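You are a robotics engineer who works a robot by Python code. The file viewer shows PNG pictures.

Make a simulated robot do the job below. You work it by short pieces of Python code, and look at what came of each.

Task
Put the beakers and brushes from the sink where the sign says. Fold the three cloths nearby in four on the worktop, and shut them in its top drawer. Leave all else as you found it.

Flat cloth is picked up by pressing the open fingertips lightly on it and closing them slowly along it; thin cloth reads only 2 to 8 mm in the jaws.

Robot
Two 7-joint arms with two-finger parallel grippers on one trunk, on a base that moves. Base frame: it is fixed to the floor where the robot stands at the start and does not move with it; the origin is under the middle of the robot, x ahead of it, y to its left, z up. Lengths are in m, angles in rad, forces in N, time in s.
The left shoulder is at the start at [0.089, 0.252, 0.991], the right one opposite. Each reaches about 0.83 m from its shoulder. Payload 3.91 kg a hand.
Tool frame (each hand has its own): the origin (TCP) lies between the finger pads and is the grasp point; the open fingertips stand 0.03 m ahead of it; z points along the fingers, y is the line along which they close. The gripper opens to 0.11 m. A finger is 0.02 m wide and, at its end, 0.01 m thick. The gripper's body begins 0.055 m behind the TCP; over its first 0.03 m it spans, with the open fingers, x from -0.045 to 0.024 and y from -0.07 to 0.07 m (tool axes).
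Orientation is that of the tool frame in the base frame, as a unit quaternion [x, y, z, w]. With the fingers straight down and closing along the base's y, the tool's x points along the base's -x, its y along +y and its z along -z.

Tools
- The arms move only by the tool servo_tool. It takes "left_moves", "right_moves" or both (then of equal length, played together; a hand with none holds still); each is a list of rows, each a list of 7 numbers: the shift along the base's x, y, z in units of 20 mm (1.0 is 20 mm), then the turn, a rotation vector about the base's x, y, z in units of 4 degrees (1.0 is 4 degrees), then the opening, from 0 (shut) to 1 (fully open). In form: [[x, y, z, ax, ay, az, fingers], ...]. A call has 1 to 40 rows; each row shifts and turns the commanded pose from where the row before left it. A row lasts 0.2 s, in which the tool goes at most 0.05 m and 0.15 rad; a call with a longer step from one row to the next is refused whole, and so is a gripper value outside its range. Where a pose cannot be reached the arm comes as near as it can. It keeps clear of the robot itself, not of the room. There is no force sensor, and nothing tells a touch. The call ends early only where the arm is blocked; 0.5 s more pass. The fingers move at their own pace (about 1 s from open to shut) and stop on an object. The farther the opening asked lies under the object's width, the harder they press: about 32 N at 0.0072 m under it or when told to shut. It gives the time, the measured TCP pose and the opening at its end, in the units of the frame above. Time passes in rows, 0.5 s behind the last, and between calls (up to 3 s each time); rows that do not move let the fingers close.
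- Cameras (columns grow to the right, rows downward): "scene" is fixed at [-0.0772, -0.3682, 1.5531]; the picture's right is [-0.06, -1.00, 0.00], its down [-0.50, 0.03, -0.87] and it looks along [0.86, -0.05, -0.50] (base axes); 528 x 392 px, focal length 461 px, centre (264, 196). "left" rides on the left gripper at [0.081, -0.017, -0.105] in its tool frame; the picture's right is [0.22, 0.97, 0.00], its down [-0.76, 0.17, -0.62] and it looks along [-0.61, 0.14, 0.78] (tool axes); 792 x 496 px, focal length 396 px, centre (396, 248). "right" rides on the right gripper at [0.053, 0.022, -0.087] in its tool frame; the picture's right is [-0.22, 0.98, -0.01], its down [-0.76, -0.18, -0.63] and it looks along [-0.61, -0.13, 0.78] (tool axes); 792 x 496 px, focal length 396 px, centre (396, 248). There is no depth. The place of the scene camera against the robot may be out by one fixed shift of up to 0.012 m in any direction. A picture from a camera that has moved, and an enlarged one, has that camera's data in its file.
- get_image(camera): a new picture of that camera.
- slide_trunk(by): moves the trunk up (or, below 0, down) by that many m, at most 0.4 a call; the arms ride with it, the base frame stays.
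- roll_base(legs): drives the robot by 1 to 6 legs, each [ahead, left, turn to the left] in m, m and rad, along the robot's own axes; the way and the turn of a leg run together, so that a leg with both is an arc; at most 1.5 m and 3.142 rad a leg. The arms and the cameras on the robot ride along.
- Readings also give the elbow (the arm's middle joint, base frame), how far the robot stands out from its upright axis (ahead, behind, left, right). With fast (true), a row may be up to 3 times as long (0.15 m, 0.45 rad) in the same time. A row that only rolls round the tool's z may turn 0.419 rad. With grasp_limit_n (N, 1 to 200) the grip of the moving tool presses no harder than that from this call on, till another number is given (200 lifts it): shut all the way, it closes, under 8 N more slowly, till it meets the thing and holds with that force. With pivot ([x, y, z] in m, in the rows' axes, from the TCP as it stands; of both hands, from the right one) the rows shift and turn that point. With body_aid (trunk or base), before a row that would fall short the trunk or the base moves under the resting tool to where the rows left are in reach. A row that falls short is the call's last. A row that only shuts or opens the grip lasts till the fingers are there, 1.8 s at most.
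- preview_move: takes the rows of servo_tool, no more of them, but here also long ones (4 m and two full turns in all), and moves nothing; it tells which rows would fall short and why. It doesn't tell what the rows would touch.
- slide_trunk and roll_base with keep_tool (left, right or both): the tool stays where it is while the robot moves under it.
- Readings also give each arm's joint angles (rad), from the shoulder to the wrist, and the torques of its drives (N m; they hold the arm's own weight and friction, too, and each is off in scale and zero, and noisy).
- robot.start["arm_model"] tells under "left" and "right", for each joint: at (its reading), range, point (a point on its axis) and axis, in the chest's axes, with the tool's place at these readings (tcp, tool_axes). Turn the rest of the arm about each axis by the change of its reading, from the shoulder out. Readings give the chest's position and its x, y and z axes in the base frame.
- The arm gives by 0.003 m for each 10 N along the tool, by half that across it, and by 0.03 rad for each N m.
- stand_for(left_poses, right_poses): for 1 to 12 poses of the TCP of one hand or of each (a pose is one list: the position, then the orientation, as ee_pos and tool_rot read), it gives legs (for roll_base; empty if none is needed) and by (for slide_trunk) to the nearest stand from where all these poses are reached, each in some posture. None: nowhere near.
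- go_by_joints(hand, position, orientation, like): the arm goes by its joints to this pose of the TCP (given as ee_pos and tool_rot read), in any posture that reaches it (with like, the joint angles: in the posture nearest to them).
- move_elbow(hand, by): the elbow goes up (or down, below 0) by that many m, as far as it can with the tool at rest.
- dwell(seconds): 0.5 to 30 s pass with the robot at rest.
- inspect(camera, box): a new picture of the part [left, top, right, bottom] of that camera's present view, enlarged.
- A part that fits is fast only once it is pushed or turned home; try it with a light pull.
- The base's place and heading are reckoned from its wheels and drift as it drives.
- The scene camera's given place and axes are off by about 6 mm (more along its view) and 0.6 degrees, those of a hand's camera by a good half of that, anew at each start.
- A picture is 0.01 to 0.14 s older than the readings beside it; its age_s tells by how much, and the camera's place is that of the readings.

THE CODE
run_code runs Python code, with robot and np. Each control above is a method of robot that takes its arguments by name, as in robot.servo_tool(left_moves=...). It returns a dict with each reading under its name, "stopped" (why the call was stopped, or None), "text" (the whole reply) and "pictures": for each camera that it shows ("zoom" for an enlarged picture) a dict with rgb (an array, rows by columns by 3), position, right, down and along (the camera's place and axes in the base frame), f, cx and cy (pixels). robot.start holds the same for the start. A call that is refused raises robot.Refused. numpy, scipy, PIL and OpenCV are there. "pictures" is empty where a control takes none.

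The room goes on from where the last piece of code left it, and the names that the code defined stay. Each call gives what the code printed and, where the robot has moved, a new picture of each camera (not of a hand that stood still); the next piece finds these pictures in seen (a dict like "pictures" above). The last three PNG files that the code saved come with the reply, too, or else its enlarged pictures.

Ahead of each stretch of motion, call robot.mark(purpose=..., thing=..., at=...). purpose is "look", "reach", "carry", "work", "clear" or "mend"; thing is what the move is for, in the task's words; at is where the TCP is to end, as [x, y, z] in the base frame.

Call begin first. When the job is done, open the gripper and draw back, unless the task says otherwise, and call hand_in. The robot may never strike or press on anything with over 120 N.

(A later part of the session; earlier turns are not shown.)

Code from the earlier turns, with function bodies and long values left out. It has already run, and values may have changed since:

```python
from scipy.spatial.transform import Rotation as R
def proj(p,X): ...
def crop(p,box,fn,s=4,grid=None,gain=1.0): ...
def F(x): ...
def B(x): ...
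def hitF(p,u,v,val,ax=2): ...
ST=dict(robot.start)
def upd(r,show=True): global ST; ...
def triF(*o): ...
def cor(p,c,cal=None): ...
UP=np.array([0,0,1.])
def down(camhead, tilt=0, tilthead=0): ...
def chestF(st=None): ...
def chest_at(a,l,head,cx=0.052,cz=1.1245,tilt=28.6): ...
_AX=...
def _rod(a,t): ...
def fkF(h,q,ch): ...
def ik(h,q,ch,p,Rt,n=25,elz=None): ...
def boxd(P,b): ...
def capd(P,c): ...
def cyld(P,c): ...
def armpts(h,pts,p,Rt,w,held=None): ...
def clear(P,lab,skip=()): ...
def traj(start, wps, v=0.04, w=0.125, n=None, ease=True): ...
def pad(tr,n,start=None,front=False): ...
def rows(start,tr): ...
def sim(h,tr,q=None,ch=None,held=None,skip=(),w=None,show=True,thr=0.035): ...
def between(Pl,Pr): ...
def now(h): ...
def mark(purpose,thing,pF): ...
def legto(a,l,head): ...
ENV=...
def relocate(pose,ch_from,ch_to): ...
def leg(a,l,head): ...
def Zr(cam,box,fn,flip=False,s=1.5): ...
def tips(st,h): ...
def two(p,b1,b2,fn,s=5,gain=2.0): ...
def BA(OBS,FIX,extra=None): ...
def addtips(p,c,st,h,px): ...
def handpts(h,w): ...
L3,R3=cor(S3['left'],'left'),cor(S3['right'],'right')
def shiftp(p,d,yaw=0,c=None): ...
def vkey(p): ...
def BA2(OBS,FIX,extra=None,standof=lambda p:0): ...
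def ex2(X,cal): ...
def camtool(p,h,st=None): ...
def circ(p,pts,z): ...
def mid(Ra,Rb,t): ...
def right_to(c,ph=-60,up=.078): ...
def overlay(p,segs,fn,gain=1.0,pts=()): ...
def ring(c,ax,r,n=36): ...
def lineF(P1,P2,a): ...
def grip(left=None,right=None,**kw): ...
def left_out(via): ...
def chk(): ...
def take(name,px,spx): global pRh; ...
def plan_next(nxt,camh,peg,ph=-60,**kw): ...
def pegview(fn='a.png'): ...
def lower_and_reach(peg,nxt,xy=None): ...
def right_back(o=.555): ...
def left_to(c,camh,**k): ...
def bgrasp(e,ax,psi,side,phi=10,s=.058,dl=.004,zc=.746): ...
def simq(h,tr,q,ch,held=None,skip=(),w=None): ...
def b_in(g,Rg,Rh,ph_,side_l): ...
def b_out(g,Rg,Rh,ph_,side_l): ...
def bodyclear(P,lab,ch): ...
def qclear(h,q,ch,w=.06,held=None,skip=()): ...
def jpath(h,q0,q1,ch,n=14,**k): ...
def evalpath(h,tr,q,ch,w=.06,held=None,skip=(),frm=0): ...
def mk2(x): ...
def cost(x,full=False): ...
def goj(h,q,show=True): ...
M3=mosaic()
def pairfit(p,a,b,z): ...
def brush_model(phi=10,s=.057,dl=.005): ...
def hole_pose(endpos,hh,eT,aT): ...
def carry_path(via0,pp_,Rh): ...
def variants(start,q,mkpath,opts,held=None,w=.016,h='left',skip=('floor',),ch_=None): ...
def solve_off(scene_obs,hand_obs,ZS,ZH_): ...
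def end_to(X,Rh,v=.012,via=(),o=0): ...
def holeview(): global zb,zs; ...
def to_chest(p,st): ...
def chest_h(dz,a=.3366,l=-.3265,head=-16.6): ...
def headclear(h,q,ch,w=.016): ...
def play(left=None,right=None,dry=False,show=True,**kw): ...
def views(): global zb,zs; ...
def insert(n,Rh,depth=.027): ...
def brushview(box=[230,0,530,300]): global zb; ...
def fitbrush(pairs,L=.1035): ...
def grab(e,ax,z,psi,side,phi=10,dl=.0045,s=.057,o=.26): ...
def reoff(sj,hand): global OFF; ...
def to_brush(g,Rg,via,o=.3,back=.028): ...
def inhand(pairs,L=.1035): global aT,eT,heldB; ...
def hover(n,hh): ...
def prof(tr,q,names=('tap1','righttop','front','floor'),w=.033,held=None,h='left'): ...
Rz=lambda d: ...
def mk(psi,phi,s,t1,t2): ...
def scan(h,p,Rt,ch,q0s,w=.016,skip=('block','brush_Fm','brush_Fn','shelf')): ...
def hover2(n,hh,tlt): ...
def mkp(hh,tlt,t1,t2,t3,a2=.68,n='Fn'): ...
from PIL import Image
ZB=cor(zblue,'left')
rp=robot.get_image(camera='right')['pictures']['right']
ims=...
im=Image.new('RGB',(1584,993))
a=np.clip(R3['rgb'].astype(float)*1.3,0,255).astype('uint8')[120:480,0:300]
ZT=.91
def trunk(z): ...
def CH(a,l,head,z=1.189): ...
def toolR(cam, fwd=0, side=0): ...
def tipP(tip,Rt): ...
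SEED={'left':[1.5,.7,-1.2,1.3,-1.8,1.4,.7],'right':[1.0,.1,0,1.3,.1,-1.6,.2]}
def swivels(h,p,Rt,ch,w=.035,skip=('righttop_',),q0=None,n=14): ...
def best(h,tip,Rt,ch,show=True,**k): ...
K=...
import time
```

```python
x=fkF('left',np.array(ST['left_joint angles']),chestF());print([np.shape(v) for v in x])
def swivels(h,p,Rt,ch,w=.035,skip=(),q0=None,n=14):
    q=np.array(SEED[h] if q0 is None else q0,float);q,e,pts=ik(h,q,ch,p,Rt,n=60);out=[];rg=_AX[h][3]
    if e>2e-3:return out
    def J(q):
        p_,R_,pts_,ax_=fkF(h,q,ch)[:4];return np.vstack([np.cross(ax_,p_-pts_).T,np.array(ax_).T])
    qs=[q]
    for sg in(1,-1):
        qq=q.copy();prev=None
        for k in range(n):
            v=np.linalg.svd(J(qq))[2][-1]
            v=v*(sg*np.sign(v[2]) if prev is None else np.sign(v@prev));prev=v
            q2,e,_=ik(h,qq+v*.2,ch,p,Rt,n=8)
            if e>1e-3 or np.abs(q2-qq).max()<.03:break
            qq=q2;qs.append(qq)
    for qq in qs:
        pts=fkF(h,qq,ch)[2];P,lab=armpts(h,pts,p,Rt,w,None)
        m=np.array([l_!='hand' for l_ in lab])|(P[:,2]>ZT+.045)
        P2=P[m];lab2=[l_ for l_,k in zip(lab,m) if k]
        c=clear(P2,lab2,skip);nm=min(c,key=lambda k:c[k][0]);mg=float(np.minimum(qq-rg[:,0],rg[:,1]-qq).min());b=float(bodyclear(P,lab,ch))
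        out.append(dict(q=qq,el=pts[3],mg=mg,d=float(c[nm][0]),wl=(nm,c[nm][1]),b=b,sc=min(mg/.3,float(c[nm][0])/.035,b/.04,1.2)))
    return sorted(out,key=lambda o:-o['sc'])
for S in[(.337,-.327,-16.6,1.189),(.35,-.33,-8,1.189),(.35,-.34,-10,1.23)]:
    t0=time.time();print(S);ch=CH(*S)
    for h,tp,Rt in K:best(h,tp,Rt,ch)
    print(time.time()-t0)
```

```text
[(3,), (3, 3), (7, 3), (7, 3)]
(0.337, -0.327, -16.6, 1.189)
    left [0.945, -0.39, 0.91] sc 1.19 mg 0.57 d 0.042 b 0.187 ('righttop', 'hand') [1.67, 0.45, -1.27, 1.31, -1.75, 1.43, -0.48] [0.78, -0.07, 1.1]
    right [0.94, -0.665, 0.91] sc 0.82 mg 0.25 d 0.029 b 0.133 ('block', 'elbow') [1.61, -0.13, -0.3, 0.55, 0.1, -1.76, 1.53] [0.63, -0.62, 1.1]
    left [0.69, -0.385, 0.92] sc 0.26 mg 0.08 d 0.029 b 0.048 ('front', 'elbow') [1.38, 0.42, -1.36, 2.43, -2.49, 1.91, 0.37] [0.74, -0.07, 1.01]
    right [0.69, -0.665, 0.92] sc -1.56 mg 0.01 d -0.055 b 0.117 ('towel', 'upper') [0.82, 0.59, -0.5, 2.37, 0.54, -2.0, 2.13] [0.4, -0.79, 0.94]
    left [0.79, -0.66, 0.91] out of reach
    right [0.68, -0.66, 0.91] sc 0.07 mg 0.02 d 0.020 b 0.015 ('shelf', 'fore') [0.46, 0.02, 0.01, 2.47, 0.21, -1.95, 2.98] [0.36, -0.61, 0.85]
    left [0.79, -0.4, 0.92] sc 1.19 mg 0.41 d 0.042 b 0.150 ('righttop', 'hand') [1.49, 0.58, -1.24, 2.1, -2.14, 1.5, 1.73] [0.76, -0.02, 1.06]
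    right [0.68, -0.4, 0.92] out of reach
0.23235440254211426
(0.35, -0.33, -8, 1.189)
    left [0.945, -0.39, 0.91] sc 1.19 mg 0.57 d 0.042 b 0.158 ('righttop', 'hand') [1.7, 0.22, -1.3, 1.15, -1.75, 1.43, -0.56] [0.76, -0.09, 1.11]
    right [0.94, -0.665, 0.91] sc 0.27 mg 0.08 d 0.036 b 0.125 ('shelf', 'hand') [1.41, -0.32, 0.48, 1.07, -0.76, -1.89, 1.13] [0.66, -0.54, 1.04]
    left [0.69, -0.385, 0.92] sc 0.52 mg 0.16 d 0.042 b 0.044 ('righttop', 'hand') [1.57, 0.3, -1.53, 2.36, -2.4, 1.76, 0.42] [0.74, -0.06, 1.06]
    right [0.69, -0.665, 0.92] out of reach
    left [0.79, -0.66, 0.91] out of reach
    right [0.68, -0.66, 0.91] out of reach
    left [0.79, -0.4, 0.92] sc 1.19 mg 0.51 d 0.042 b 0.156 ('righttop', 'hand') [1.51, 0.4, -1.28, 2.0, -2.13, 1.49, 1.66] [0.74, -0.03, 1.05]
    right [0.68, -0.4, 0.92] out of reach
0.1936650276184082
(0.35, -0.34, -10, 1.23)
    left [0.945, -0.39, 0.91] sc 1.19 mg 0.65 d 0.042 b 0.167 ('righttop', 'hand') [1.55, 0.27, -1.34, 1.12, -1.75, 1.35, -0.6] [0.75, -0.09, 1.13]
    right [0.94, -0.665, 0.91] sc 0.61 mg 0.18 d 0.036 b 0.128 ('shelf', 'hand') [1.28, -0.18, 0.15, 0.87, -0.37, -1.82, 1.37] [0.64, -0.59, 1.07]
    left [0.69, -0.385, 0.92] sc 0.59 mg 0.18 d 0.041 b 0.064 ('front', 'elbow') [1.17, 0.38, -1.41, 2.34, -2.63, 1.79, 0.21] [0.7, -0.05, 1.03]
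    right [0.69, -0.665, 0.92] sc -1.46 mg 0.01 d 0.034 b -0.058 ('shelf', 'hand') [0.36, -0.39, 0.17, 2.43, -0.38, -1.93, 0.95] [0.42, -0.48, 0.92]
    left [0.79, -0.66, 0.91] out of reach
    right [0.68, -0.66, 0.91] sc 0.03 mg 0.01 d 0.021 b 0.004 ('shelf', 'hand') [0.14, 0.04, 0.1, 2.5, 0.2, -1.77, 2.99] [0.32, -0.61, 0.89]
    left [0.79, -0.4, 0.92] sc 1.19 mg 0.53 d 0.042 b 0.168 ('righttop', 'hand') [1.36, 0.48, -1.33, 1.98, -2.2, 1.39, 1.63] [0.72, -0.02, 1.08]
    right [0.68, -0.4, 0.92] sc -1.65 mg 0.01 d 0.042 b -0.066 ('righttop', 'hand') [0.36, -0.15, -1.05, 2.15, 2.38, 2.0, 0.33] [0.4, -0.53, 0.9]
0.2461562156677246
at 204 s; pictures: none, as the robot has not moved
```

```python
SEED={'left':[1.5,.7,-1.2,1.3,-1.8,1.4,.7],'right':[.9,.1,0,1.3,.1,-1.6,.2]}
def seed(h,Rt,head):
    cam=np.degrees(np.arctan2(Rt[1,0],Rt[0,0]));q=list(SEED[h])
    if h=='left':q[6]=.7+np.radians((cam-head-16+180)%360-180)
    else:q[6]=float(np.clip(np.radians((180-(cam-head)+180)%360-180),-2.8,2.8))
    return q
def score(h,tip,Rs,ch,head,**k):
    b=None
    for i,Rt in enumerate(Rs):
        o=swivels(h,tipP(tip,Rt),Rt,ch,q0=seed(h,Rt,head),n=8,**k)
        if o and(b is None or o[0]['sc']>b['sc']):b=o[0];b['i']=i
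        if b and b['sc']>=1:break
    return b
def search(Ks,stands,top=8,cut=.3):
    res=[]
    for S in stands:
        ch=CH(*S);sc=[];ii=[]
        for h,tp,Rs in Ks:
            b=score(h,tp,Rs,ch,S[2])
            if b is None or b['sc']<cut:sc=None;break
            sc.append(round(b['sc'],2));ii.append(b['i'])
        if sc:res.append((min(sc),round(sum(sc),2),S,sc,ii))
    res.sort(reverse=True)
    for x in res[:top]:print(x)
    print(len(res),'of',len(stands));return res
import itertools
stands=[(a,l,h,z) for a in(.18,.23,.28,.33,.37) for l in(-.42,-.36,-.30,-.24) for h in(-40,-30,-20,-10,0) for z in(1.19,1.24)]
K2=[('left',(.79,-.655,ZT),[toolR(0,15,0),toolR(0,28,0),toolR(-90,0,30),toolR(90,0,30)]),('right',(.68,-.655,ZT),[toolR(180,f,0) for f in(25,35,45)]),
    ('right',(.68,-.40,ZT+.01),[toolR(180,f,s) for f,s in((30,15),(30,0),(45,0))]),('left',(.79,-.40,ZT+.01),[toolR(0,10,15),toolR(-90,0,20)])]
t0=time.time();r2=search(K2,stands,cut=0);print(time.time()-t0)
```

```text
(0.84, 4.44, (0.33, -0.24, -40, 1.24), [1.2, 0.84, 1.2, 1.2], [2, 2, 0, 0])
(0.84, 4.44, (0.28, -0.3, -40, 1.24), [1.2, 0.84, 1.2, 1.2], [2, 2, 2, 0])
(0.84, 4.44, (0.23, -0.24, -40, 1.24), [1.2, 0.84, 1.2, 1.2], [2, 2, 1, 0])
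(0.84, 4.44, (0.23, -0.24, -40, 1.19), [1.2, 0.84, 1.2, 1.2], [2, 2, 1, 0])
(0.84, 4.44, (0.23, -0.3, -30, 1.24), [1.2, 0.84, 1.2, 1.2], [2, 2, 1, 0])
(0.84, 4.44, (0.23, -0.3, -30, 1.19), [1.2, 0.84, 1.2, 1.2], [2, 2, 1, 0])
(0.84, 4.44, (0.18, -0.24, -40, 1.19), [1.2, 0.84, 1.2, 1.2], [2, 2, 2, 0])
(0.84, 4.43, (0.28, -0.24, -30, 1.19), [1.19, 0.84, 1.2, 1.2], [2, 2, 0, 0])
89 of 200
31.54870915412903
at 204 s; pictures: none, as the robot has not moved
```

```python
print(down(162,30,-18).round(2),down(-25,25,-25).round(2))
Rx=lambda d:R.from_rotvec([-np.radians(d),0,0]).as_matrix()   # wrist toward +l
Ry=lambda d:R.from_rotvec([0,-np.radians(d),0]).as_matrix()   # wrist toward -a
KB=[('left',(.79,-.655,ZT),[down(-20,15,-20),down(-25,25,-25),down(-40,25,-40)]),
    ('right',(.68,-.655,ZT),[down(162,f,-18) for f in(25,35)]),
    ('right',(.68,-.41,ZT+.01),[Rx(s)@down(170,f,-10) for f,s in((30,15),(30,0),(40,0))]),
    ('left',(.79,-.41,ZT+.01),[Rx(20)@down(-20,10,-20)]),
    ('right',(.70,-.665,ZT+.01),[toolR(90,25,15),toolR(90,35,15)]),
    ('left',(.70,-.385,ZT+.01),[toolR(-90,25,15),toolR(-90,15,5)]),
    ('right',(.76,-.665,ZT+.06),[toolR(90,20,15)]),
    ('right',(.625,-.56,.79),[down(90,55,0),down(-90,55,0)]),
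    ('right',(.375,-.56,.79),[down(90,55,0),down(-90,55,0)])]
stands=[(a,l,h,z) for a in(.21,.24,.27,.30) for l in(-.33,-.30,-.27,-.24) for h in(-38,-32,-26,-20) for z in(1.19,1.23)]
t0=time.time();rB=search(KB[:7],stands,cut=.3,top=14);print(time.time()-t0)
```

```text
[[-0.82  0.31  0.48]
 [ 0.27  0.95 -0.15]
 [-0.5   0.   -0.87]] [[ 0.82 -0.42  0.38]
 [-0.38 -0.91 -0.18]
 [ 0.42 -0.   -0.91]]
(1.09, 8.14, (0.27, -0.24, -38, 1.23), [1.2, 1.15, 1.11, 1.19, 1.2, 1.2, 1.09], [2, 1, 0, 0, 0, 1, 0])
(1.03, 8.02, (0.21, -0.24, -38, 1.19), [1.03, 1.15, 1.16, 1.19, 1.2, 1.2, 1.09], [1, 1, 1, 0, 0, 1, 0])
(1.03, 7.89, (0.24, -0.27, -38, 1.23), [1.03, 1.15, 1.1, 1.19, 1.19, 1.2, 1.03], [1, 1, 1, 0, 0, 1, 0])
(1.03, 7.88, (0.24, -0.24, -38, 1.19), [1.03, 1.15, 1.2, 1.19, 1.05, 1.2, 1.06], [1, 1, 1, 0, 0, 1, 0])
(1.03, 7.72, (0.27, -0.27, -38, 1.23), [1.03, 1.15, 1.2, 1.19, 1.07, 1.03, 1.05], [1, 1, 1, 0, 0, 1, 0])
(1.03, 7.72, (0.21, -0.27, -38, 1.19), [1.03, 1.15, 1.03, 1.19, 1.03, 1.2, 1.09], [1, 1, 2, 0, 0, 1, 0])
(1.01, 8.04, (0.24, -0.24, -38, 1.23), [1.2, 1.15, 1.2, 1.19, 1.2, 1.01, 1.09], [2, 1, 1, 0, 0, 0, 0])
(1.0, 7.52, (0.24, -0.27, -32, 1.23), [1.0, 1.15, 1.05, 1.19, 1.08, 1.04, 1.01], [2, 1, 0, 0, 0, 0, 0])
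(0.98, 7.9, (0.21, -0.24, -38, 1.23), [1.03, 1.15, 1.15, 1.19, 1.2, 1.2, 0.98], [2, 1, 1, 0, 0, 0, 0])
(0.98, 7.82, (0.21, -0.27, -38, 1.23), [1.03, 1.15, 1.07, 1.19, 1.2, 1.2, 0.98], [1, 1, 2, 0, 0, 1, 0])
(0.96, 7.98, (0.21, -0.27, -32, 1.19), [1.12, 1.15, 1.18, 1.19, 1.18, 1.2, 0.96], [2, 1, 1, 0, 1, 1, 0])
(0.91, 7.76, (0.24, -0.3, -32, 1.23), [1.03, 1.15, 1.1, 1.19, 1.18, 1.2, 0.91], [1, 1, 1, 0, 1, 1, 0])
(0.9, 7.62, (0.3, -0.24, -38, 1.23), [1.02, 1.15, 1.13, 1.19, 1.08, 1.15, 0.9], [1, 1, 0, 0, 0, 1, 0])
(0.9, 7.51, (0.24, -0.27, -38, 1.19), [1.03, 1.15, 1.06, 1.19, 1.18, 1.0, 0.9], [1, 1, 1, 0, 1, 1, 0])
68 of 128
27.051597833633423
at 204 s; pictures: none, as the robot has not moved
```

```python
from scipy.interpolate import PchipInterpolator as PI_
def jtraj(h,qs,ch,o0,o1,v=.042,w=.135,n=None):
    qs=np.array(qs,float);s=np.r_[0,np.cumsum(np.linalg.norm(np.diff(qs,axis=0),axis=1))];f=PI_(s,qs,axis=0)
    ss=np.linspace(0,s[-1],80);Pq=[fkF(h,f(x),ch)[:2] for x in ss]
    c=np.r_[0,np.cumsum([max(np.linalg.norm(Pq[i+1][0]-Pq[i][0])/v,R.from_matrix(Pq[i+1][1]@Pq[i][1].T).magnitude()/w) for i in range(79)])]
    n=n or int(np.ceil(c[-1]+1.6));wt=np.ones(n);wt[0]=.55;wt[-1]=.35;wt[-2]=.75;u=np.cumsum(wt)/wt.sum()
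    sq=np.interp(u*c[-1],c,ss);return [(*fkF(h,f(x),ch)[:2],o0+(o1-o0)*t) for x,t in zip(sq,u)],np.array([f(x) for x in sq])
ch=chestF()
RRp=toolR(90,0,10);RLp=toolR(-90,0,5)
tipRh=np.array([.935,-.655,.965]);tipLh=np.array([.94,-.397,.965])
oR=best('right',tipRh,RRp,ch,q0=seed('right',RRp,-16.6));oL=best('left',tipLh,RLp,ch,q0=seed('left',RLp,-16.6))
qR0=np.array(ST['right_joint angles'])
def evR(W):
    tr,qs=jtraj('right',[qR0]+list(W)+[oR['q']],ch,.555,.3)
    e=evalpath('right',tr,qR0,ch,w=.05,frm=0);return e,tr
def cost(e):
    qs=e['qs'];return min(e['d']/.04,e['b']/.03,(qs[:,1].min()+.4)/.33,(2.01-np.abs(qs[:,5]).max())/.2,(2.51-qs[:,3].max())/.12,1.2)-.004*len(qs)-50*e['err']
W=np.array([[-.4,.2,0,2.2,.1,-1.2,-.7],[.45,.12,0,2.3,0,-1.,.3],[1.2,.0,-.1,1.5,0,-1.55,1.2]])
e,tr=evR(W);c=cost(e);print(c,e['d'],e['wl'],e['b'],len(tr))
rng=np.random.default_rng(0);t0=time.time()
while time.time()-t0<45:
    W2=W+rng.normal(0,.12,W.shape)*(rng.random(W.shape)<.35);e2,tr2=evR(W2);c2=cost(e2)
    if c2>c:W,e,tr,c=W2,e2,tr2,c2
print(c,e['d'],e['wl'],e['b'],len(tr));print(W.round(2))
for t,q in list(zip(tr,e['qs']))[::2]:print(t[0].round(3),t[1][:,2].round(2),q.round(2),fkF('right',q,ch)[2][3].round(2))
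```

```text
right [0.935, -0.655, 0.965] sc 0.65 mg 0.24 d 0.023 b 0.110 ('brush_Fm', 'elbow') [2.18, -0.0, -2.33, 0.67, 2.15, -1.37, 1.8] [0.63, -0.65, 1.24]
    left [0.94, -0.397, 0.965] sc 1.20 mg 0.39 d 0.050 b 0.164 ('righttop', 'hand') [1.83, 0.34, -1.35, 1.22, -1.71, 1.62, -0.41] [0.79, -0.11, 1.15]
-3.5117377390241398 -0.07769687385050017 ('righttop', 'hand', 13) -0.10046415338145849 40
-0.9042805120012584 -0.02773614401711018 ('shelf', 'hand', 26) -0.02141985797675229 47
[[-0.82  0.42 -0.39  2.    0.32 -0.69 -0.65]
 [ 0.19  0.07  0.41  2.28  0.43 -1.19 -0.34]
 [ 1.02 -0.11 -0.39  1.67  0.24 -1.46  0.93]]
[ 0.243 -0.58   0.536] [-0.13  0.1  -0.99] [-0.52  0.2  -0.09  1.73  0.17 -0.96 -1.35] [ 0.07 -0.57  0.96]
[ 0.193 -0.52   0.566] [-0.11  0.22 -0.97] [-0.69  0.15 -0.1   1.81  0.25 -0.88 -1.32] [ 0.03 -0.54  1.  ]
[ 0.167 -0.465  0.61 ] [-0.07  0.35 -0.93] [-0.86  0.09 -0.1   1.91  0.39 -0.84 -1.26] [ 0.01 -0.52  1.05]
[ 0.204 -0.448  0.64 ] [ 0.04  0.42 -0.91] [-0.9   0.03 -0.07  2.03  0.49 -0.87 -1.16] [ 0.01 -0.5   1.06]
[ 0.278 -0.489  0.637] [ 0.16  0.36 -0.92] [-0.78 -0.01 -0.01  2.08  0.5  -0.92 -1.08] [ 0.03 -0.49  1.02]
[ 0.347 -0.537  0.641] [ 0.27  0.27 -0.92] [-0.65 -0.03  0.06  2.12  0.48 -0.97 -1.01] [ 0.05 -0.49  0.99]
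[ 0.411 -0.588  0.656] [ 0.38  0.18 -0.91] [-0.51 -0.04  0.13  2.15  0.47 -1.01 -0.94] [ 0.08 -0.5   0.95]
[ 0.471 -0.64   0.682] [ 0.48  0.08 -0.87] [-0.37 -0.04  0.2   2.19  0.46 -1.05 -0.86] [ 0.12 -0.51  0.92]
[ 0.524 -0.693  0.721] [ 0.57 -0.02 -0.82] [-0.23 -0.03  0.28  2.22  0.45 -1.09 -0.77] [ 0.15 -0.53  0.89]
[ 0.569 -0.743  0.769] [ 0.65 -0.12 -0.75] [-0.08 -0.03  0.36  2.25  0.44 -1.14 -0.68] [ 0.19 -0.55  0.87]
[ 0.608 -0.788  0.828] [ 0.73 -0.21 -0.65] [ 0.09 -0.02  0.43  2.27  0.43 -1.19 -0.57] [ 0.24 -0.57  0.86]
[ 0.654 -0.807  0.893] [ 0.8  -0.23 -0.55] [ 0.28 -0.03  0.46  2.28  0.43 -1.25 -0.43] [ 0.3  -0.58  0.85]
[ 0.72  -0.78   0.928] [ 0.85 -0.14 -0.5 ] [ 0.48 -0.12  0.41  2.22  0.38 -1.35 -0.24] [ 0.38 -0.57  0.85]
[ 0.783 -0.729  0.944] [ 0.86 -0.01 -0.52] [ 0.64 -0.25  0.34  2.11  0.28 -1.43 -0.06] [ 0.44 -0.54  0.87]
[ 0.836 -0.665  0.955] [ 0.82  0.1  -0.56] [ 0.76 -0.37  0.27  1.98  0.16 -1.48  0.09] [ 0.48 -0.51  0.9 ]
[ 0.878 -0.594  0.967] [ 0.77  0.18 -0.61] [ 0.83 -0.37  0.08  1.85  0.09 -1.49  0.37] [ 0.5  -0.51  0.91]
[ 0.911 -0.519  0.984] [ 0.72  0.2  -0.67] [ 0.93 -0.37 -0.12  1.69  0.03 -1.5   0.62] [ 0.53 -0.51  0.93]
[ 0.935 -0.442  1.006] [ 0.68  0.18 -0.71] [ 1.07 -0.37 -0.34  1.52 -0.   -1.51  0.81] [ 0.56 -0.52  0.96]
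[ 0.934 -0.386  0.979] [ 0.54  0.07 -0.84] [ 1.23 -0.37 -0.57  1.27  0.05 -1.59  1.02] [ 0.58 -0.52  1.  ]
[ 0.929 -0.419  0.941] [ 0.37 -0.1  -0.92] [ 1.29 -0.37 -0.59  1.09  0.02 -1.7   1.11] [ 0.6  -0.52  1.01]
[ 0.927 -0.482  0.929] [ 0.21 -0.22 -0.95] [ 1.36 -0.33 -0.52  0.95 -0.02 -1.8   1.2 ] [ 0.61 -0.54  1.03]
[ 0.927 -0.551  0.94 ] [ 0.07 -0.26 -0.96] [ 1.45 -0.28 -0.42  0.83 -0.03 -1.87  1.31] [ 0.62 -0.56  1.05]
[ 0.931 -0.616  0.97 ] [ 0.   -0.22 -0.98] [ 1.56 -0.21 -0.3   0.73 -0.02 -1.91  1.44] [ 0.63 -0.59  1.08]
[ 0.935 -0.65   0.995] [-0.   -0.17 -0.98] [ 1.63 -0.17 -0.24  0.67 -0.   -1.91  1.51] [ 0.64 -0.61  1.11]
at 204 s; pictures: none, as the robot has not moved
```

```python
_sw=swivels
def swivels(h,p,Rt,ch,**k):
    o=_sw(h,p,Rt,ch,**k)
    return [x for x in o if (abs(x['q'][2])<1.3 if h=='right' else x['q'][2]>-2.1)]
KB=[('left',(.78,-.655,ZT),[down(-15,15,-15),down(-22,25,-22)]),
    ('right',(.675,-.665,ZT),[toolR(90,0,10),toolR(90,0,18)]),
    ('right',(.76,-.665,ZT+.01),[toolR(90,f,12) for f in(8,16,25)]),
    ('right',(.665,-.655,ZT),[down(162,f,-18) for f in(25,35)]),
    ('right',(.665,-.41,ZT+.01),[Rx(s)@down(170,f,-10) for f,s in((30,15),(30,0),(40,0))]),
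    ('left',(.675,-.39,ZT),[toolR(-90,0,5),toolR(-90,0,15)]),
    ('left',(.57,-.39,ZT+.06),[toolR(-90,0,5),toolR(-90,-15,5)]),
    ('right',(.57,-.665,ZT+.06),[toolR(90,15,12),toolR(90,28,12)]),
    ('right',(.65,-.665,ZT+.11),[toolR(90,15,14),toolR(90,28,14)]),
    ('left',(.65,-.39,ZT+.11),[toolR(-90,0,15),toolR(-90,0,30)]),
    ('left',(.78,-.41,ZT+.01),[Rx(20)@down(-20,10,-20)])]
stands=[(a,l,h,z) for a in(.22,.25,.28,.31) for l in(-.30,-.27,-.24) for h in(-42,-37,-32,-27) for z in(1.19,1.24)]
t0=time.time();rB=search(KB,stands,cut=.2,top=14);print(time.time()-t0)
```

```text
(0.7, 11.18, (0.25, -0.24, -42, 1.24), [0.95, 1.2, 1.02, 1.15, 1.05, 1.2, 1.13, 0.72, 0.7, 0.87, 1.19], [1, 1, 2, 1, 1, 0, 1, 1, 1, 0, 0])
(0.67, 11.13, (0.22, -0.24, -42, 1.24), [0.95, 0.67, 0.79, 1.15, 1.05, 1.2, 1.2, 0.87, 0.95, 1.11, 1.19], [1, 0, 2, 1, 2, 0, 1, 1, 1, 0, 0])
(0.61, 10.05, (0.22, -0.27, -42, 1.24), [0.95, 0.69, 0.79, 1.15, 0.85, 1.2, 1.05, 0.61, 0.72, 0.85, 1.19], [1, 0, 2, 1, 2, 0, 1, 1, 1, 0, 0])
(0.54, 10.17, (0.28, -0.24, -42, 1.24), [0.95, 0.79, 1.01, 1.15, 1.12, 1.2, 0.95, 0.62, 0.54, 0.65, 1.19], [1, 1, 1, 1, 1, 0, 1, 1, 1, 0, 0])
(0.52, 10.61, (0.25, -0.24, -37, 1.24), [0.61, 0.84, 1.12, 1.15, 1.2, 1.2, 1.06, 0.52, 0.58, 1.14, 1.19], [1, 1, 1, 1, 1, 0, 0, 1, 1, 0, 0])
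(0.5, 10.9, (0.22, -0.27, -37, 1.24), [0.95, 1.02, 0.93, 1.15, 1.11, 1.2, 1.2, 0.5, 0.53, 1.12, 1.19], [1, 1, 2, 1, 2, 0, 1, 1, 1, 0, 0])
(0.49, 8.86, (0.22, -0.3, -42, 1.24), [0.95, 0.64, 0.71, 1.15, 0.54, 1.2, 0.77, 0.49, 0.61, 0.61, 1.19], [1, 0, 2, 1, 2, 0, 1, 1, 1, 0, 0])
(0.48, 9.75, (0.25, -0.27, -42, 1.24), [0.95, 0.92, 0.89, 1.15, 1.03, 1.2, 0.83, 0.48, 0.51, 0.6, 1.19], [1, 1, 2, 1, 2, 0, 1, 1, 1, 0, 0])
(0.4, 9.4, (0.31, -0.24, -42, 1.24), [0.95, 0.51, 1.01, 1.15, 1.2, 1.2, 0.8, 0.52, 0.4, 0.47, 1.19], [1, 1, 0, 1, 2, 0, 1, 1, 1, 0, 0])
(0.38, 9.99, (0.28, -0.24, -37, 1.24), [0.75, 0.51, 1.12, 1.15, 1.15, 1.2, 1.2, 0.42, 0.38, 0.92, 1.19], [1, 1, 0, 1, 1, 0, 1, 1, 1, 0, 0])
(0.38, 9.63, (0.22, -0.3, -37, 1.24), [0.95, 0.72, 0.82, 1.15, 0.89, 1.2, 1.04, 0.38, 0.42, 0.87, 1.19], [1, 1, 2, 1, 2, 0, 1, 1, 1, 0, 0])
(0.37, 8.76, (0.28, -0.27, -42, 1.24), [0.95, 0.5, 1.0, 1.15, 1.02, 1.11, 0.64, 0.45, 0.38, 0.37, 1.19], [1, 0, 2, 1, 1, 0, 1, 1, 1, 0, 0])
(0.34, 9.81, (0.25, -0.27, -37, 1.24), [0.95, 0.57, 0.98, 1.15, 1.1, 1.2, 1.09, 0.38, 0.34, 0.86, 1.19], [1, 1, 2, 1, 1, 0, 1, 1, 1, 0, 0])
(0.33, 8.11, (0.25, -0.3, -42, 1.24), [0.95, 0.63, 0.79, 1.15, 0.72, 1.07, 0.54, 0.33, 0.4, 0.34, 1.19], [1, 0, 2, 1, 2, 0, 1, 1, 1, 0, 0])
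18 of 96
17.66461968421936
at 204 s; pictures: none, as the robot has not moved
```

```python
KB[7]=('right',(.58,-.665,ZT+.05),[toolR(90,f,12) for f in(20,35)])
KB[8]=('right',(.65,-.665,ZT+.10),[toolR(90,f,14) for f in(20,35)])
KB[0]=('left',(.78,-.655,ZT),[down(-15,15,-15),down(-22,25,-22),down(-30,22,-30)])
stands=[(a,l,h,z) for a in(.24,.27,.30,.33) for l in(-.26,-.23,-.20,-.17) for h in(-52,-47,-42,-37) for z in(1.25,)]
t0=time.time();rB=search(KB,stands,cut=.2,top=14);print(time.time()-t0)
S=rB[0][2];ch=CH(*S)
for (h,tp,Rs),i in zip(KB,rB[0][4]):best(h,tp,Rs[i],ch,q0=seed(h,Rs[i],S[2]))
```

```text
(1.01, 12.07, (0.24, -0.23, -42, 1.25), [1.04, 1.01, 1.05, 1.15, 1.16, 1.2, 1.02, 1.09, 1.07, 1.09, 1.19], [2, 0, 2, 1, 1, 0, 0, 1, 1, 0, 0])
(0.94, 11.95, (0.24, -0.26, -37, 1.25), [0.99, 0.94, 1.02, 1.15, 1.12, 1.2, 1.2, 1.09, 0.97, 1.08, 1.19], [2, 1, 1, 1, 1, 0, 1, 1, 1, 0, 0])
(0.91, 11.97, (0.27, -0.2, -47, 1.25), [1.05, 0.91, 0.99, 1.15, 1.18, 1.2, 1.2, 1.09, 1.1, 0.91, 1.19], [2, 1, 2, 1, 1, 0, 1, 1, 0, 0, 0])
(0.87, 12.3, (0.27, -0.23, -42, 1.25), [1.05, 1.19, 1.11, 1.15, 1.2, 1.2, 1.18, 1.09, 1.07, 0.87, 1.19], [2, 1, 1, 1, 1, 0, 1, 1, 1, 0, 0])
(0.81, 11.54, (0.24, -0.26, -42, 1.25), [1.05, 0.91, 0.94, 1.15, 1.06, 1.2, 1.07, 1.09, 1.07, 0.81, 1.19], [2, 1, 2, 1, 2, 0, 1, 1, 1, 0, 0])
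(0.79, 11.3, (0.3, -0.17, -52, 1.25), [1.05, 0.81, 0.84, 1.15, 1.04, 1.2, 1.01, 1.09, 1.13, 0.79, 1.19], [2, 1, 2, 1, 0, 0, 0, 1, 0, 0, 0])
(0.73, 12.04, (0.3, -0.2, -47, 1.25), [1.05, 1.06, 1.2, 1.15, 1.2, 1.2, 1.1, 1.09, 1.07, 0.73, 1.19], [2, 0, 2, 1, 1, 0, 1, 1, 1, 0, 0])
(0.69, 11.95, (0.33, -0.17, -47, 1.25), [0.69, 1.1, 1.17, 1.15, 1.2, 1.2, 1.2, 1.09, 1.05, 0.91, 1.19], [2, 0, 1, 1, 1, 0, 0, 1, 0, 0, 0])
(0.69, 11.57, (0.33, -0.2, -42, 1.25), [0.69, 0.88, 1.2, 1.15, 1.2, 1.2, 1.07, 1.09, 1.07, 0.83, 1.19], [2, 1, 0, 1, 1, 0, 0, 1, 1, 0, 0])
(0.68, 11.4, (0.3, -0.23, -42, 1.25), [1.05, 0.77, 1.11, 1.15, 1.14, 1.2, 1.02, 1.09, 1.0, 0.68, 1.19], [2, 1, 0, 1, 1, 0, 1, 1, 1, 0, 0])
(0.66, 12.1, (0.33, -0.17, -52, 1.25), [1.05, 1.14, 1.2, 1.15, 1.2, 1.2, 1.09, 1.09, 1.13, 0.66, 1.19], [2, 0, 2, 1, 1, 0, 1, 1, 0, 0, 0])
(0.61, 11.42, (0.27, -0.23, -47, 1.25), [1.05, 0.93, 1.01, 1.15, 1.2, 1.2, 0.92, 1.09, 1.07, 0.61, 1.19], [2, 0, 2, 1, 2, 0, 1, 1, 1, 0, 0])
(0.59, 11.82, (0.3, -0.2, -42, 1.25), [0.59, 1.09, 1.11, 1.15, 1.2, 1.2, 1.14, 1.09, 1.07, 0.99, 1.19], [2, 1, 0, 1, 1, 0, 0, 1, 1, 0, 0])
(0.58, 11.59, (0.33, -0.2, -47, 1.25), [1.05, 1.04, 1.04, 1.15, 1.19, 1.2, 0.99, 1.09, 1.07, 0.58, 1.19], [2, 1, 0, 1, 1, 0, 1, 1, 1, 0, 0])
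31 of 64
19.49199080467224
    left [0.78, -0.655, 0.91] sc 1.04 mg 0.31 d 0.037 b 0.134 ('shelf', 'hand') [1.54, -0.09, -1.55, 0.57, -2.05, 1.17, 0.97] [0.63, -0.32, 1.17]
    right [0.675, -0.665, 0.91] sc 1.01 mg 0.30 d 0.036 b 0.132 ('block', 'fore') [1.46, -0.1, -1.27, 0.68, 0.95, -1.53, 1.59] [0.37, -0.6, 1.15]
    right [0.76, -0.665, 0.92] sc 1.05 mg 0.31 d 0.040 b 0.131 ('block', 'fore') [1.39, -0.09, -1.17, 0.75, 0.76, -1.14, 1.7] [0.36, -0.6, 1.13]
    right [0.665, -0.655, 0.91] sc 1.15 mg 0.40 d 0.040 b 0.070 ('shelf', 'hand') [0.8, 0.0, -0.53, 1.5, 0.22, -1.41, 0.16] [0.26, -0.57, 0.99]
    right [0.665, -0.41, 0.92] sc 1.16 mg 0.35 d 0.044 b 0.104 ('righttop', 'hand') [1.1, -0.05, -1.3, 1.62, 0.47, -1.52, 0.87] [0.32, -0.58, 1.04]
    left [0.675, -0.39, 0.91] sc 1.20 mg 0.49 d 0.045 b 0.194 ('righttop', 'hand') [1.3, 0.75, -1.35, 1.95, -1.96, 1.51, 0.32] [0.74, -0.07, 1.13]
    left [0.57, -0.39, 0.97] sc 1.02 mg 0.31 d 0.057 b 0.133 ('righttop', 'hand') [1.46, 0.62, -1.43, 2.21, -1.86, 1.62, 0.71] [0.75, -0.12, 1.16]
    right [0.58, -0.665, 0.96] sc 1.09 mg 0.36 d 0.038 b 0.045 ('shelf', 'hand') [0.64, 0.04, -0.36, 1.9, 0.18, -1.65, 1.36] [0.22, -0.55, 0.96]
    right [0.65, -0.665, 1.01] sc 1.07 mg 0.35 d 0.038 b 0.079 ('shelf', 'hand') [0.87, -0.06, -0.43, 1.68, 0.14, -1.66, 1.43] [0.28, -0.57, 1.0]
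    left [0.65, -0.39, 1.02] sc 1.09 mg 0.33 d 0.103 b 0.154 ('righttop', 'hand') [1.3, 0.79, -1.06, 2.19, -1.87, 1.65, 0.42] [0.75, -0.05, 1.14]
    left [0.78, -0.41, 0.92] sc 1.19 mg 0.64 d 0.042 b 0.226 ('righttop', 'hand') [1.24, 0.91, -1.27, 1.88, -2.13, 1.16, 1.39] [0.74, -0.02, 1.14]
at 204 s; pictures: none, as the robot has not moved
```

```python
SB=(.26,-.23,-41)
p0,R0_,o0=now('left')
Rt=Rz(24.4)@toolR(-90,0,5)
wps=[(p0-R0_[:,2]*.07+UP*.005,R0_,o0),(np.array([.66,-.54,1.115]),down(-102,42,-102),.3),(np.array([.78,-.30,1.03]),Rt,.32)]
tl=traj(now('left'),wps);_=sim('left',tl,w=.033,thr=.05)
k=int(np.argmin([np.linalg.norm(t[0]-wps[1][0]) for t in tl]))+1;print(k,len(tl))
if 'every' in play(tl,dry=True):
    mark('clear','brush',tl[-1][0]);r=play(tl[:k],show=False)
    bl1=robot.get_image(camera='left')['pictures']['left']
    pp=proj(bl1,B(np.array([.38,-.77,.88])));print(pp)
    u0,v0=int(np.clip(pp[0]-130,0,792-260)),int(np.clip(pp[1]-90,0,496-163))
    bl1z=robot.inspect(camera='left',box=[u0,v0,u0+260,v0+163])['pictures']['zoom']
    r=play(tl[k:])
    crop(bl1,(0,0,792,496),'a.png',2,50,1.5);crop(bl1z,(0,0,bl1z['rgb'].shape[1],496),'b.png',2,40,1.8)
```

```text
left 19 rows err 0.0001 q [2.35, 0.71, -1.91, 2.11, -1.39, 1.29, 0.48] elb [0.76 0.02 1.28] margin j2 0.32 {'front': (0.033, 'elbow', 1), 'righttop': (0.041, 'elbow', 0), 'block': (0.014, 'hand', 0), 'brush_Fm': (0.012, 'hand', 0), 'brush_Fn': (0.016, 'hand', 0)}
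10 19
preview 19 every row is in reach
[606.37055928  45.09488448]
t 208.7 stopped None
left F [ 0.7798 -0.3001  1.0298] z [ 0.04 -0.08 -1.  ] y [-0.91 -0.41 -0.  ] open 0.0347 q [2.24, 0.74, -1.78, 2.11, -1.44, 1.38, 0.49] elb [0.76 0.02 1.25]
right F [ 0.2589 -0.5968  0.5303] z [-0.13  0.08 -0.99] y [-0.91  0.38  0.15] open 0.0611 q [-0.47, 0.21, -0.09, 1.71, 0.16, -0.99, -1.36] elb [ 0.08 -0.58  0.94]
base F [ 0.3366 -0.3265] -16.6 chest [ 0.3663 -0.333   1.1892] tilt 22.0 out [0.5, 0.28, 0.52, 0.39] [-0.44, 0.074]
 miss left [-0.2 -0.1 -0.2] 0.22
at 209 s; pictures: scene, left, a.png, b.png
```

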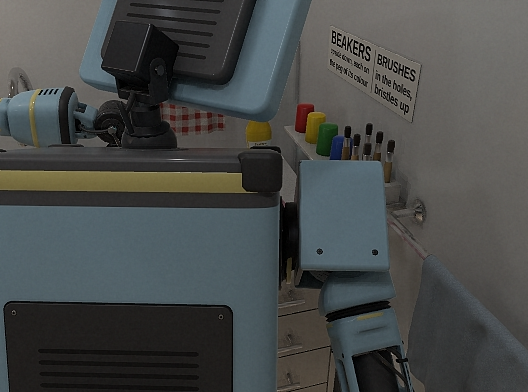

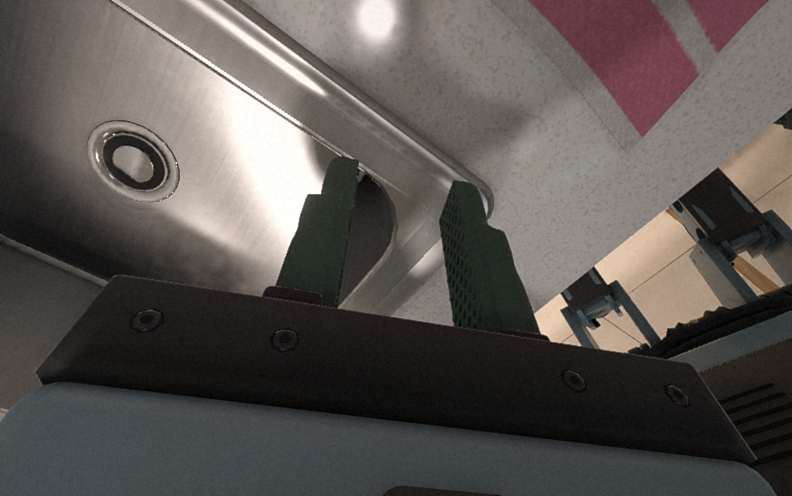

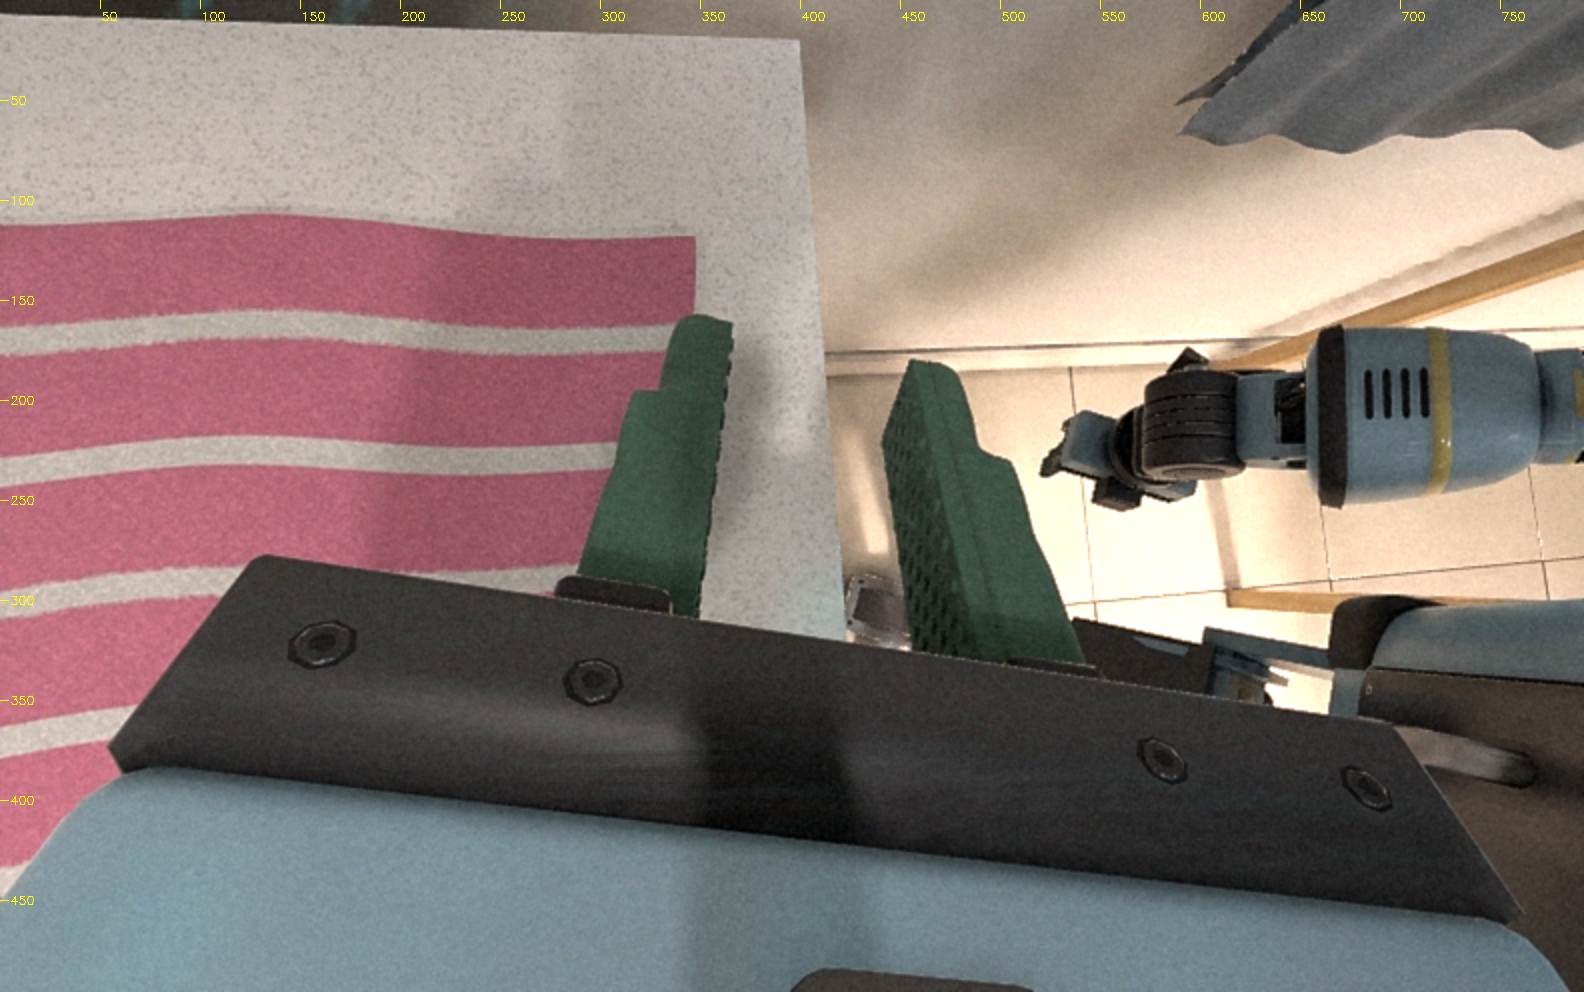

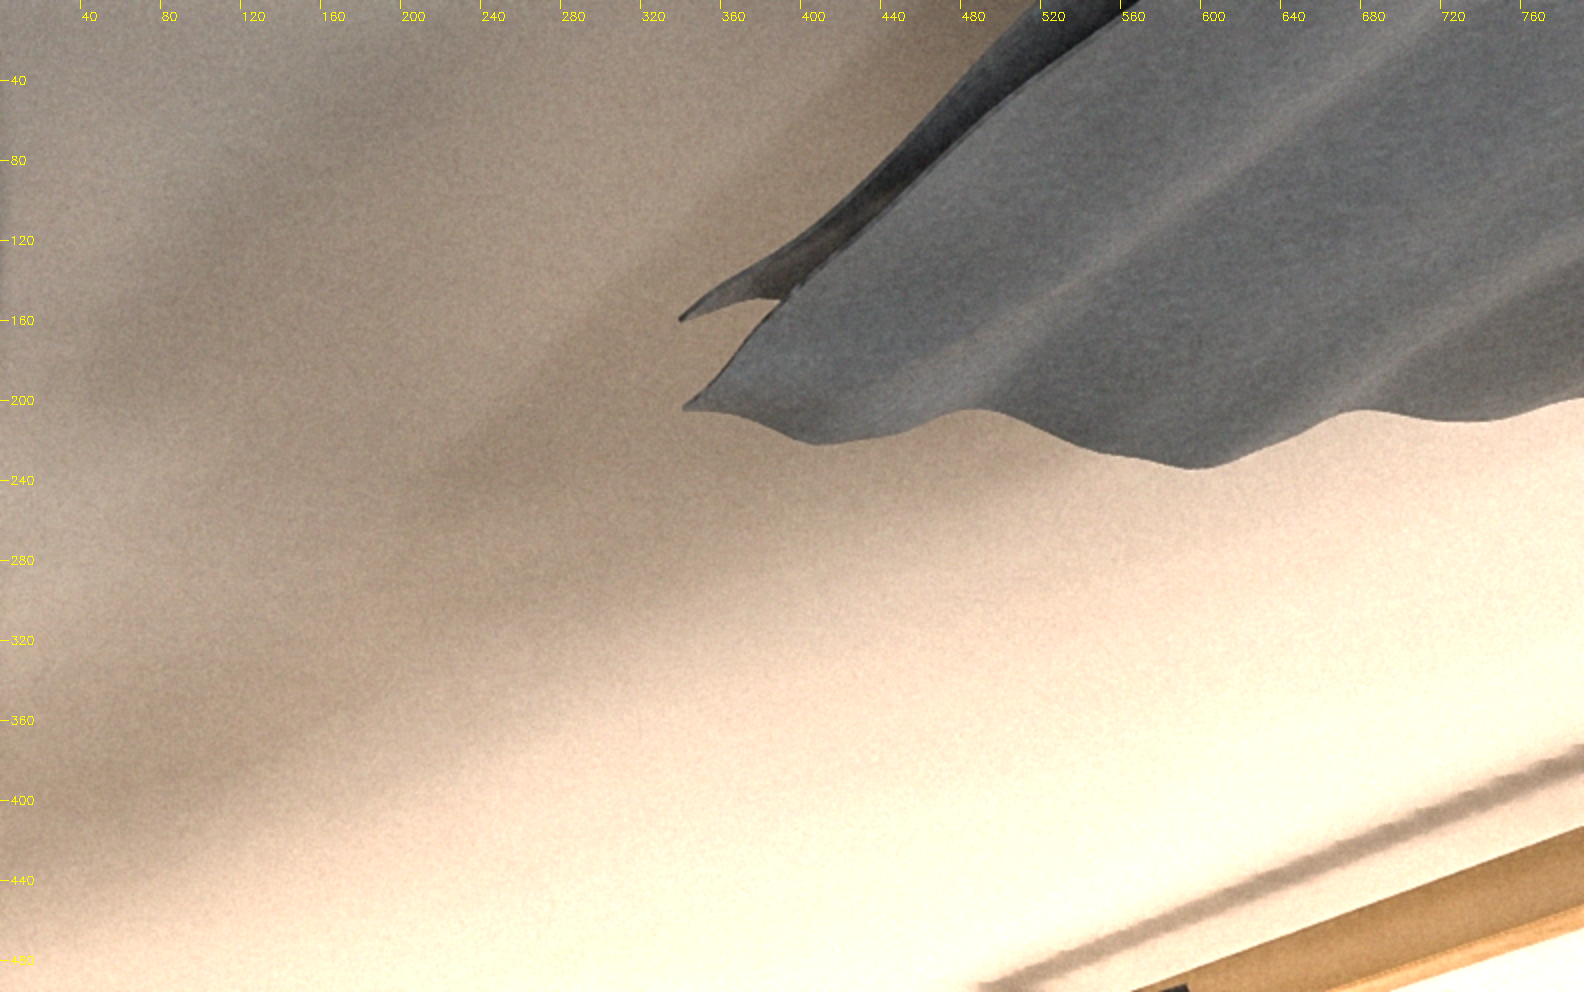

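```python
P1=cor(bl1,'left');Z1=cor(bl1z,'left');print(F(P1['position']))
print('feet',[hitF(P1,u,v,0.0).round(3) for u,v in[(612,185),(613,298)]],'wall base',hitF(P1,500,184,0).round(3))
print('leg on plane',[hitF(P1,792,124,l_,ax=1).round(3) for l_ in(-.80,-.78,-.75)])
print('tray',[hitF(ZB,738,305,l_,ax=1).round(3) for l_ in(-.81,-.78,-.75)],[hitF(ZB,792,480,l_,ax=1).round(3) for l_ in(-.8,-.6,-.5)])
for a_ in(.37,.38,.39):print('blue corners',a_,hitF(Z1,342,204,a_,ax=0).round(3),hitF(Z1,340,160,a_,ax=0).round(3))
M3c=cor(M3,'scene') if 'raw' not in M3 else M3
print('scene corner',triF([(Z1,342,204),(M3c,1220*4/3,1078*4/3)]) if True else '')
print('pink FR',hitF(P1,348,118,.912).round(3),'worktop corner',hitF(P1,399.5,20,.91).round(3))
crop(bl1,(500,100,792,400),'a.png',4,20,1.2)
```

```text
[ 0.6802 -0.5347  1.2442]
feet [array([-0.299, -0.818,  0.   ]), array([-0.251, -0.424,  0.   ])] wall base [ 0.117 -0.836  0.   ]
leg on plane [array([-0.272, -0.8  ,  0.579]), array([-0.2  , -0.78 ,  0.629]), array([-0.093, -0.75 ,  0.704])]
tray [array([-0.077, -0.81 ,  0.827]), array([ 0.045, -0.78 ,  0.892]), array([ 0.168, -0.75 ,  0.958])] [array([-0.697, -0.8  ,  0.361]), array([ 0.938, -0.6  ,  1.402]), array([ 1.755, -0.5  ,  1.923])]
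blue corners 0.37 [ 0.37  -0.772  0.834] [ 0.37  -0.789  0.836]
blue corners 0.38 [ 0.38  -0.764  0.848] [ 0.38  -0.78   0.849]
blue corners 0.39 [ 0.39  -0.756  0.861] [ 0.39  -0.772  0.862]
Traceback (most recent call last):
  File "code149", line 7, in <module>
    print('scene corner',triF([(Z1,342,204),(M3c,1220*4/3,1078*4/3)]) if True else '')
                         ~~~~^^^^^^^^^^^^^^^^^^^^^^^^^^^^^^^^^^^^^^^^
  File "code13", line 3, in triF
    x,e=tri(*o);return F(x),e
        ~~~^^^^
  File "code3", line 11, in tri
    for p,u,v in obs:
        ^^^^^
ValueError: not enough values to unpack (expected 3, got 2)
at 209 s; pictures: none, as the robot has not moved
```

```python
ENV['table2']=('b',[-.9,-.2,-.83,-.38,0,.85]);ENV['towel']=('b',[.13,.39,-.8,-.752,.83,1.09])
print('pink FR',hitF(P1,348,118,.912).round(3),'worktop corner',hitF(P1,399.5,20,.91).round(3))
PL=cor(seen['left'],'left');print('pink FL',hitF(PL,628,152,.912).round(3))
mark('reach','pink cloth',[.675,-.39,1.09])
r=upd(robot.roll_base(legs=[leg(*SB)]),False);print(r['stopped'])
r=upd(robot.slide_trunk(by=.06))
```

```text
pink FR [ 0.662 -0.678  0.912] worktop corner [ 0.61  -0.771  0.91 ]
pink FL [ 0.66  -0.372  0.912]
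None
t 211.8 stopped None
left F [ 0.6723 -0.3883  1.087 ] z [ 0.   -0.09 -1.  ] y [-1.  0. -0.] open 0.0347 q [1.68, 0.7, -1.38, 1.98, -1.61, 1.64, 0.41] elb [ 0.77 -0.08  1.23]
right F [ 0.0735 -0.4404  0.5897] z [-0.09  0.12 -0.99] y [-0.67  0.73  0.15] open 0.0611 q [-0.47, 0.56, -0.5, 1.68, 0.26, -0.96, -0.9] elb [-0.12 -0.45  1.  ]
base F [ 0.2585 -0.2248] -41.5 chest [ 0.2558 -0.2225  1.2508] tilt 10.8 out [0.5, 0.28, 0.51, 0.5] [-0.501, 0.014]
at 212 s; pictures: scene, right, left
```

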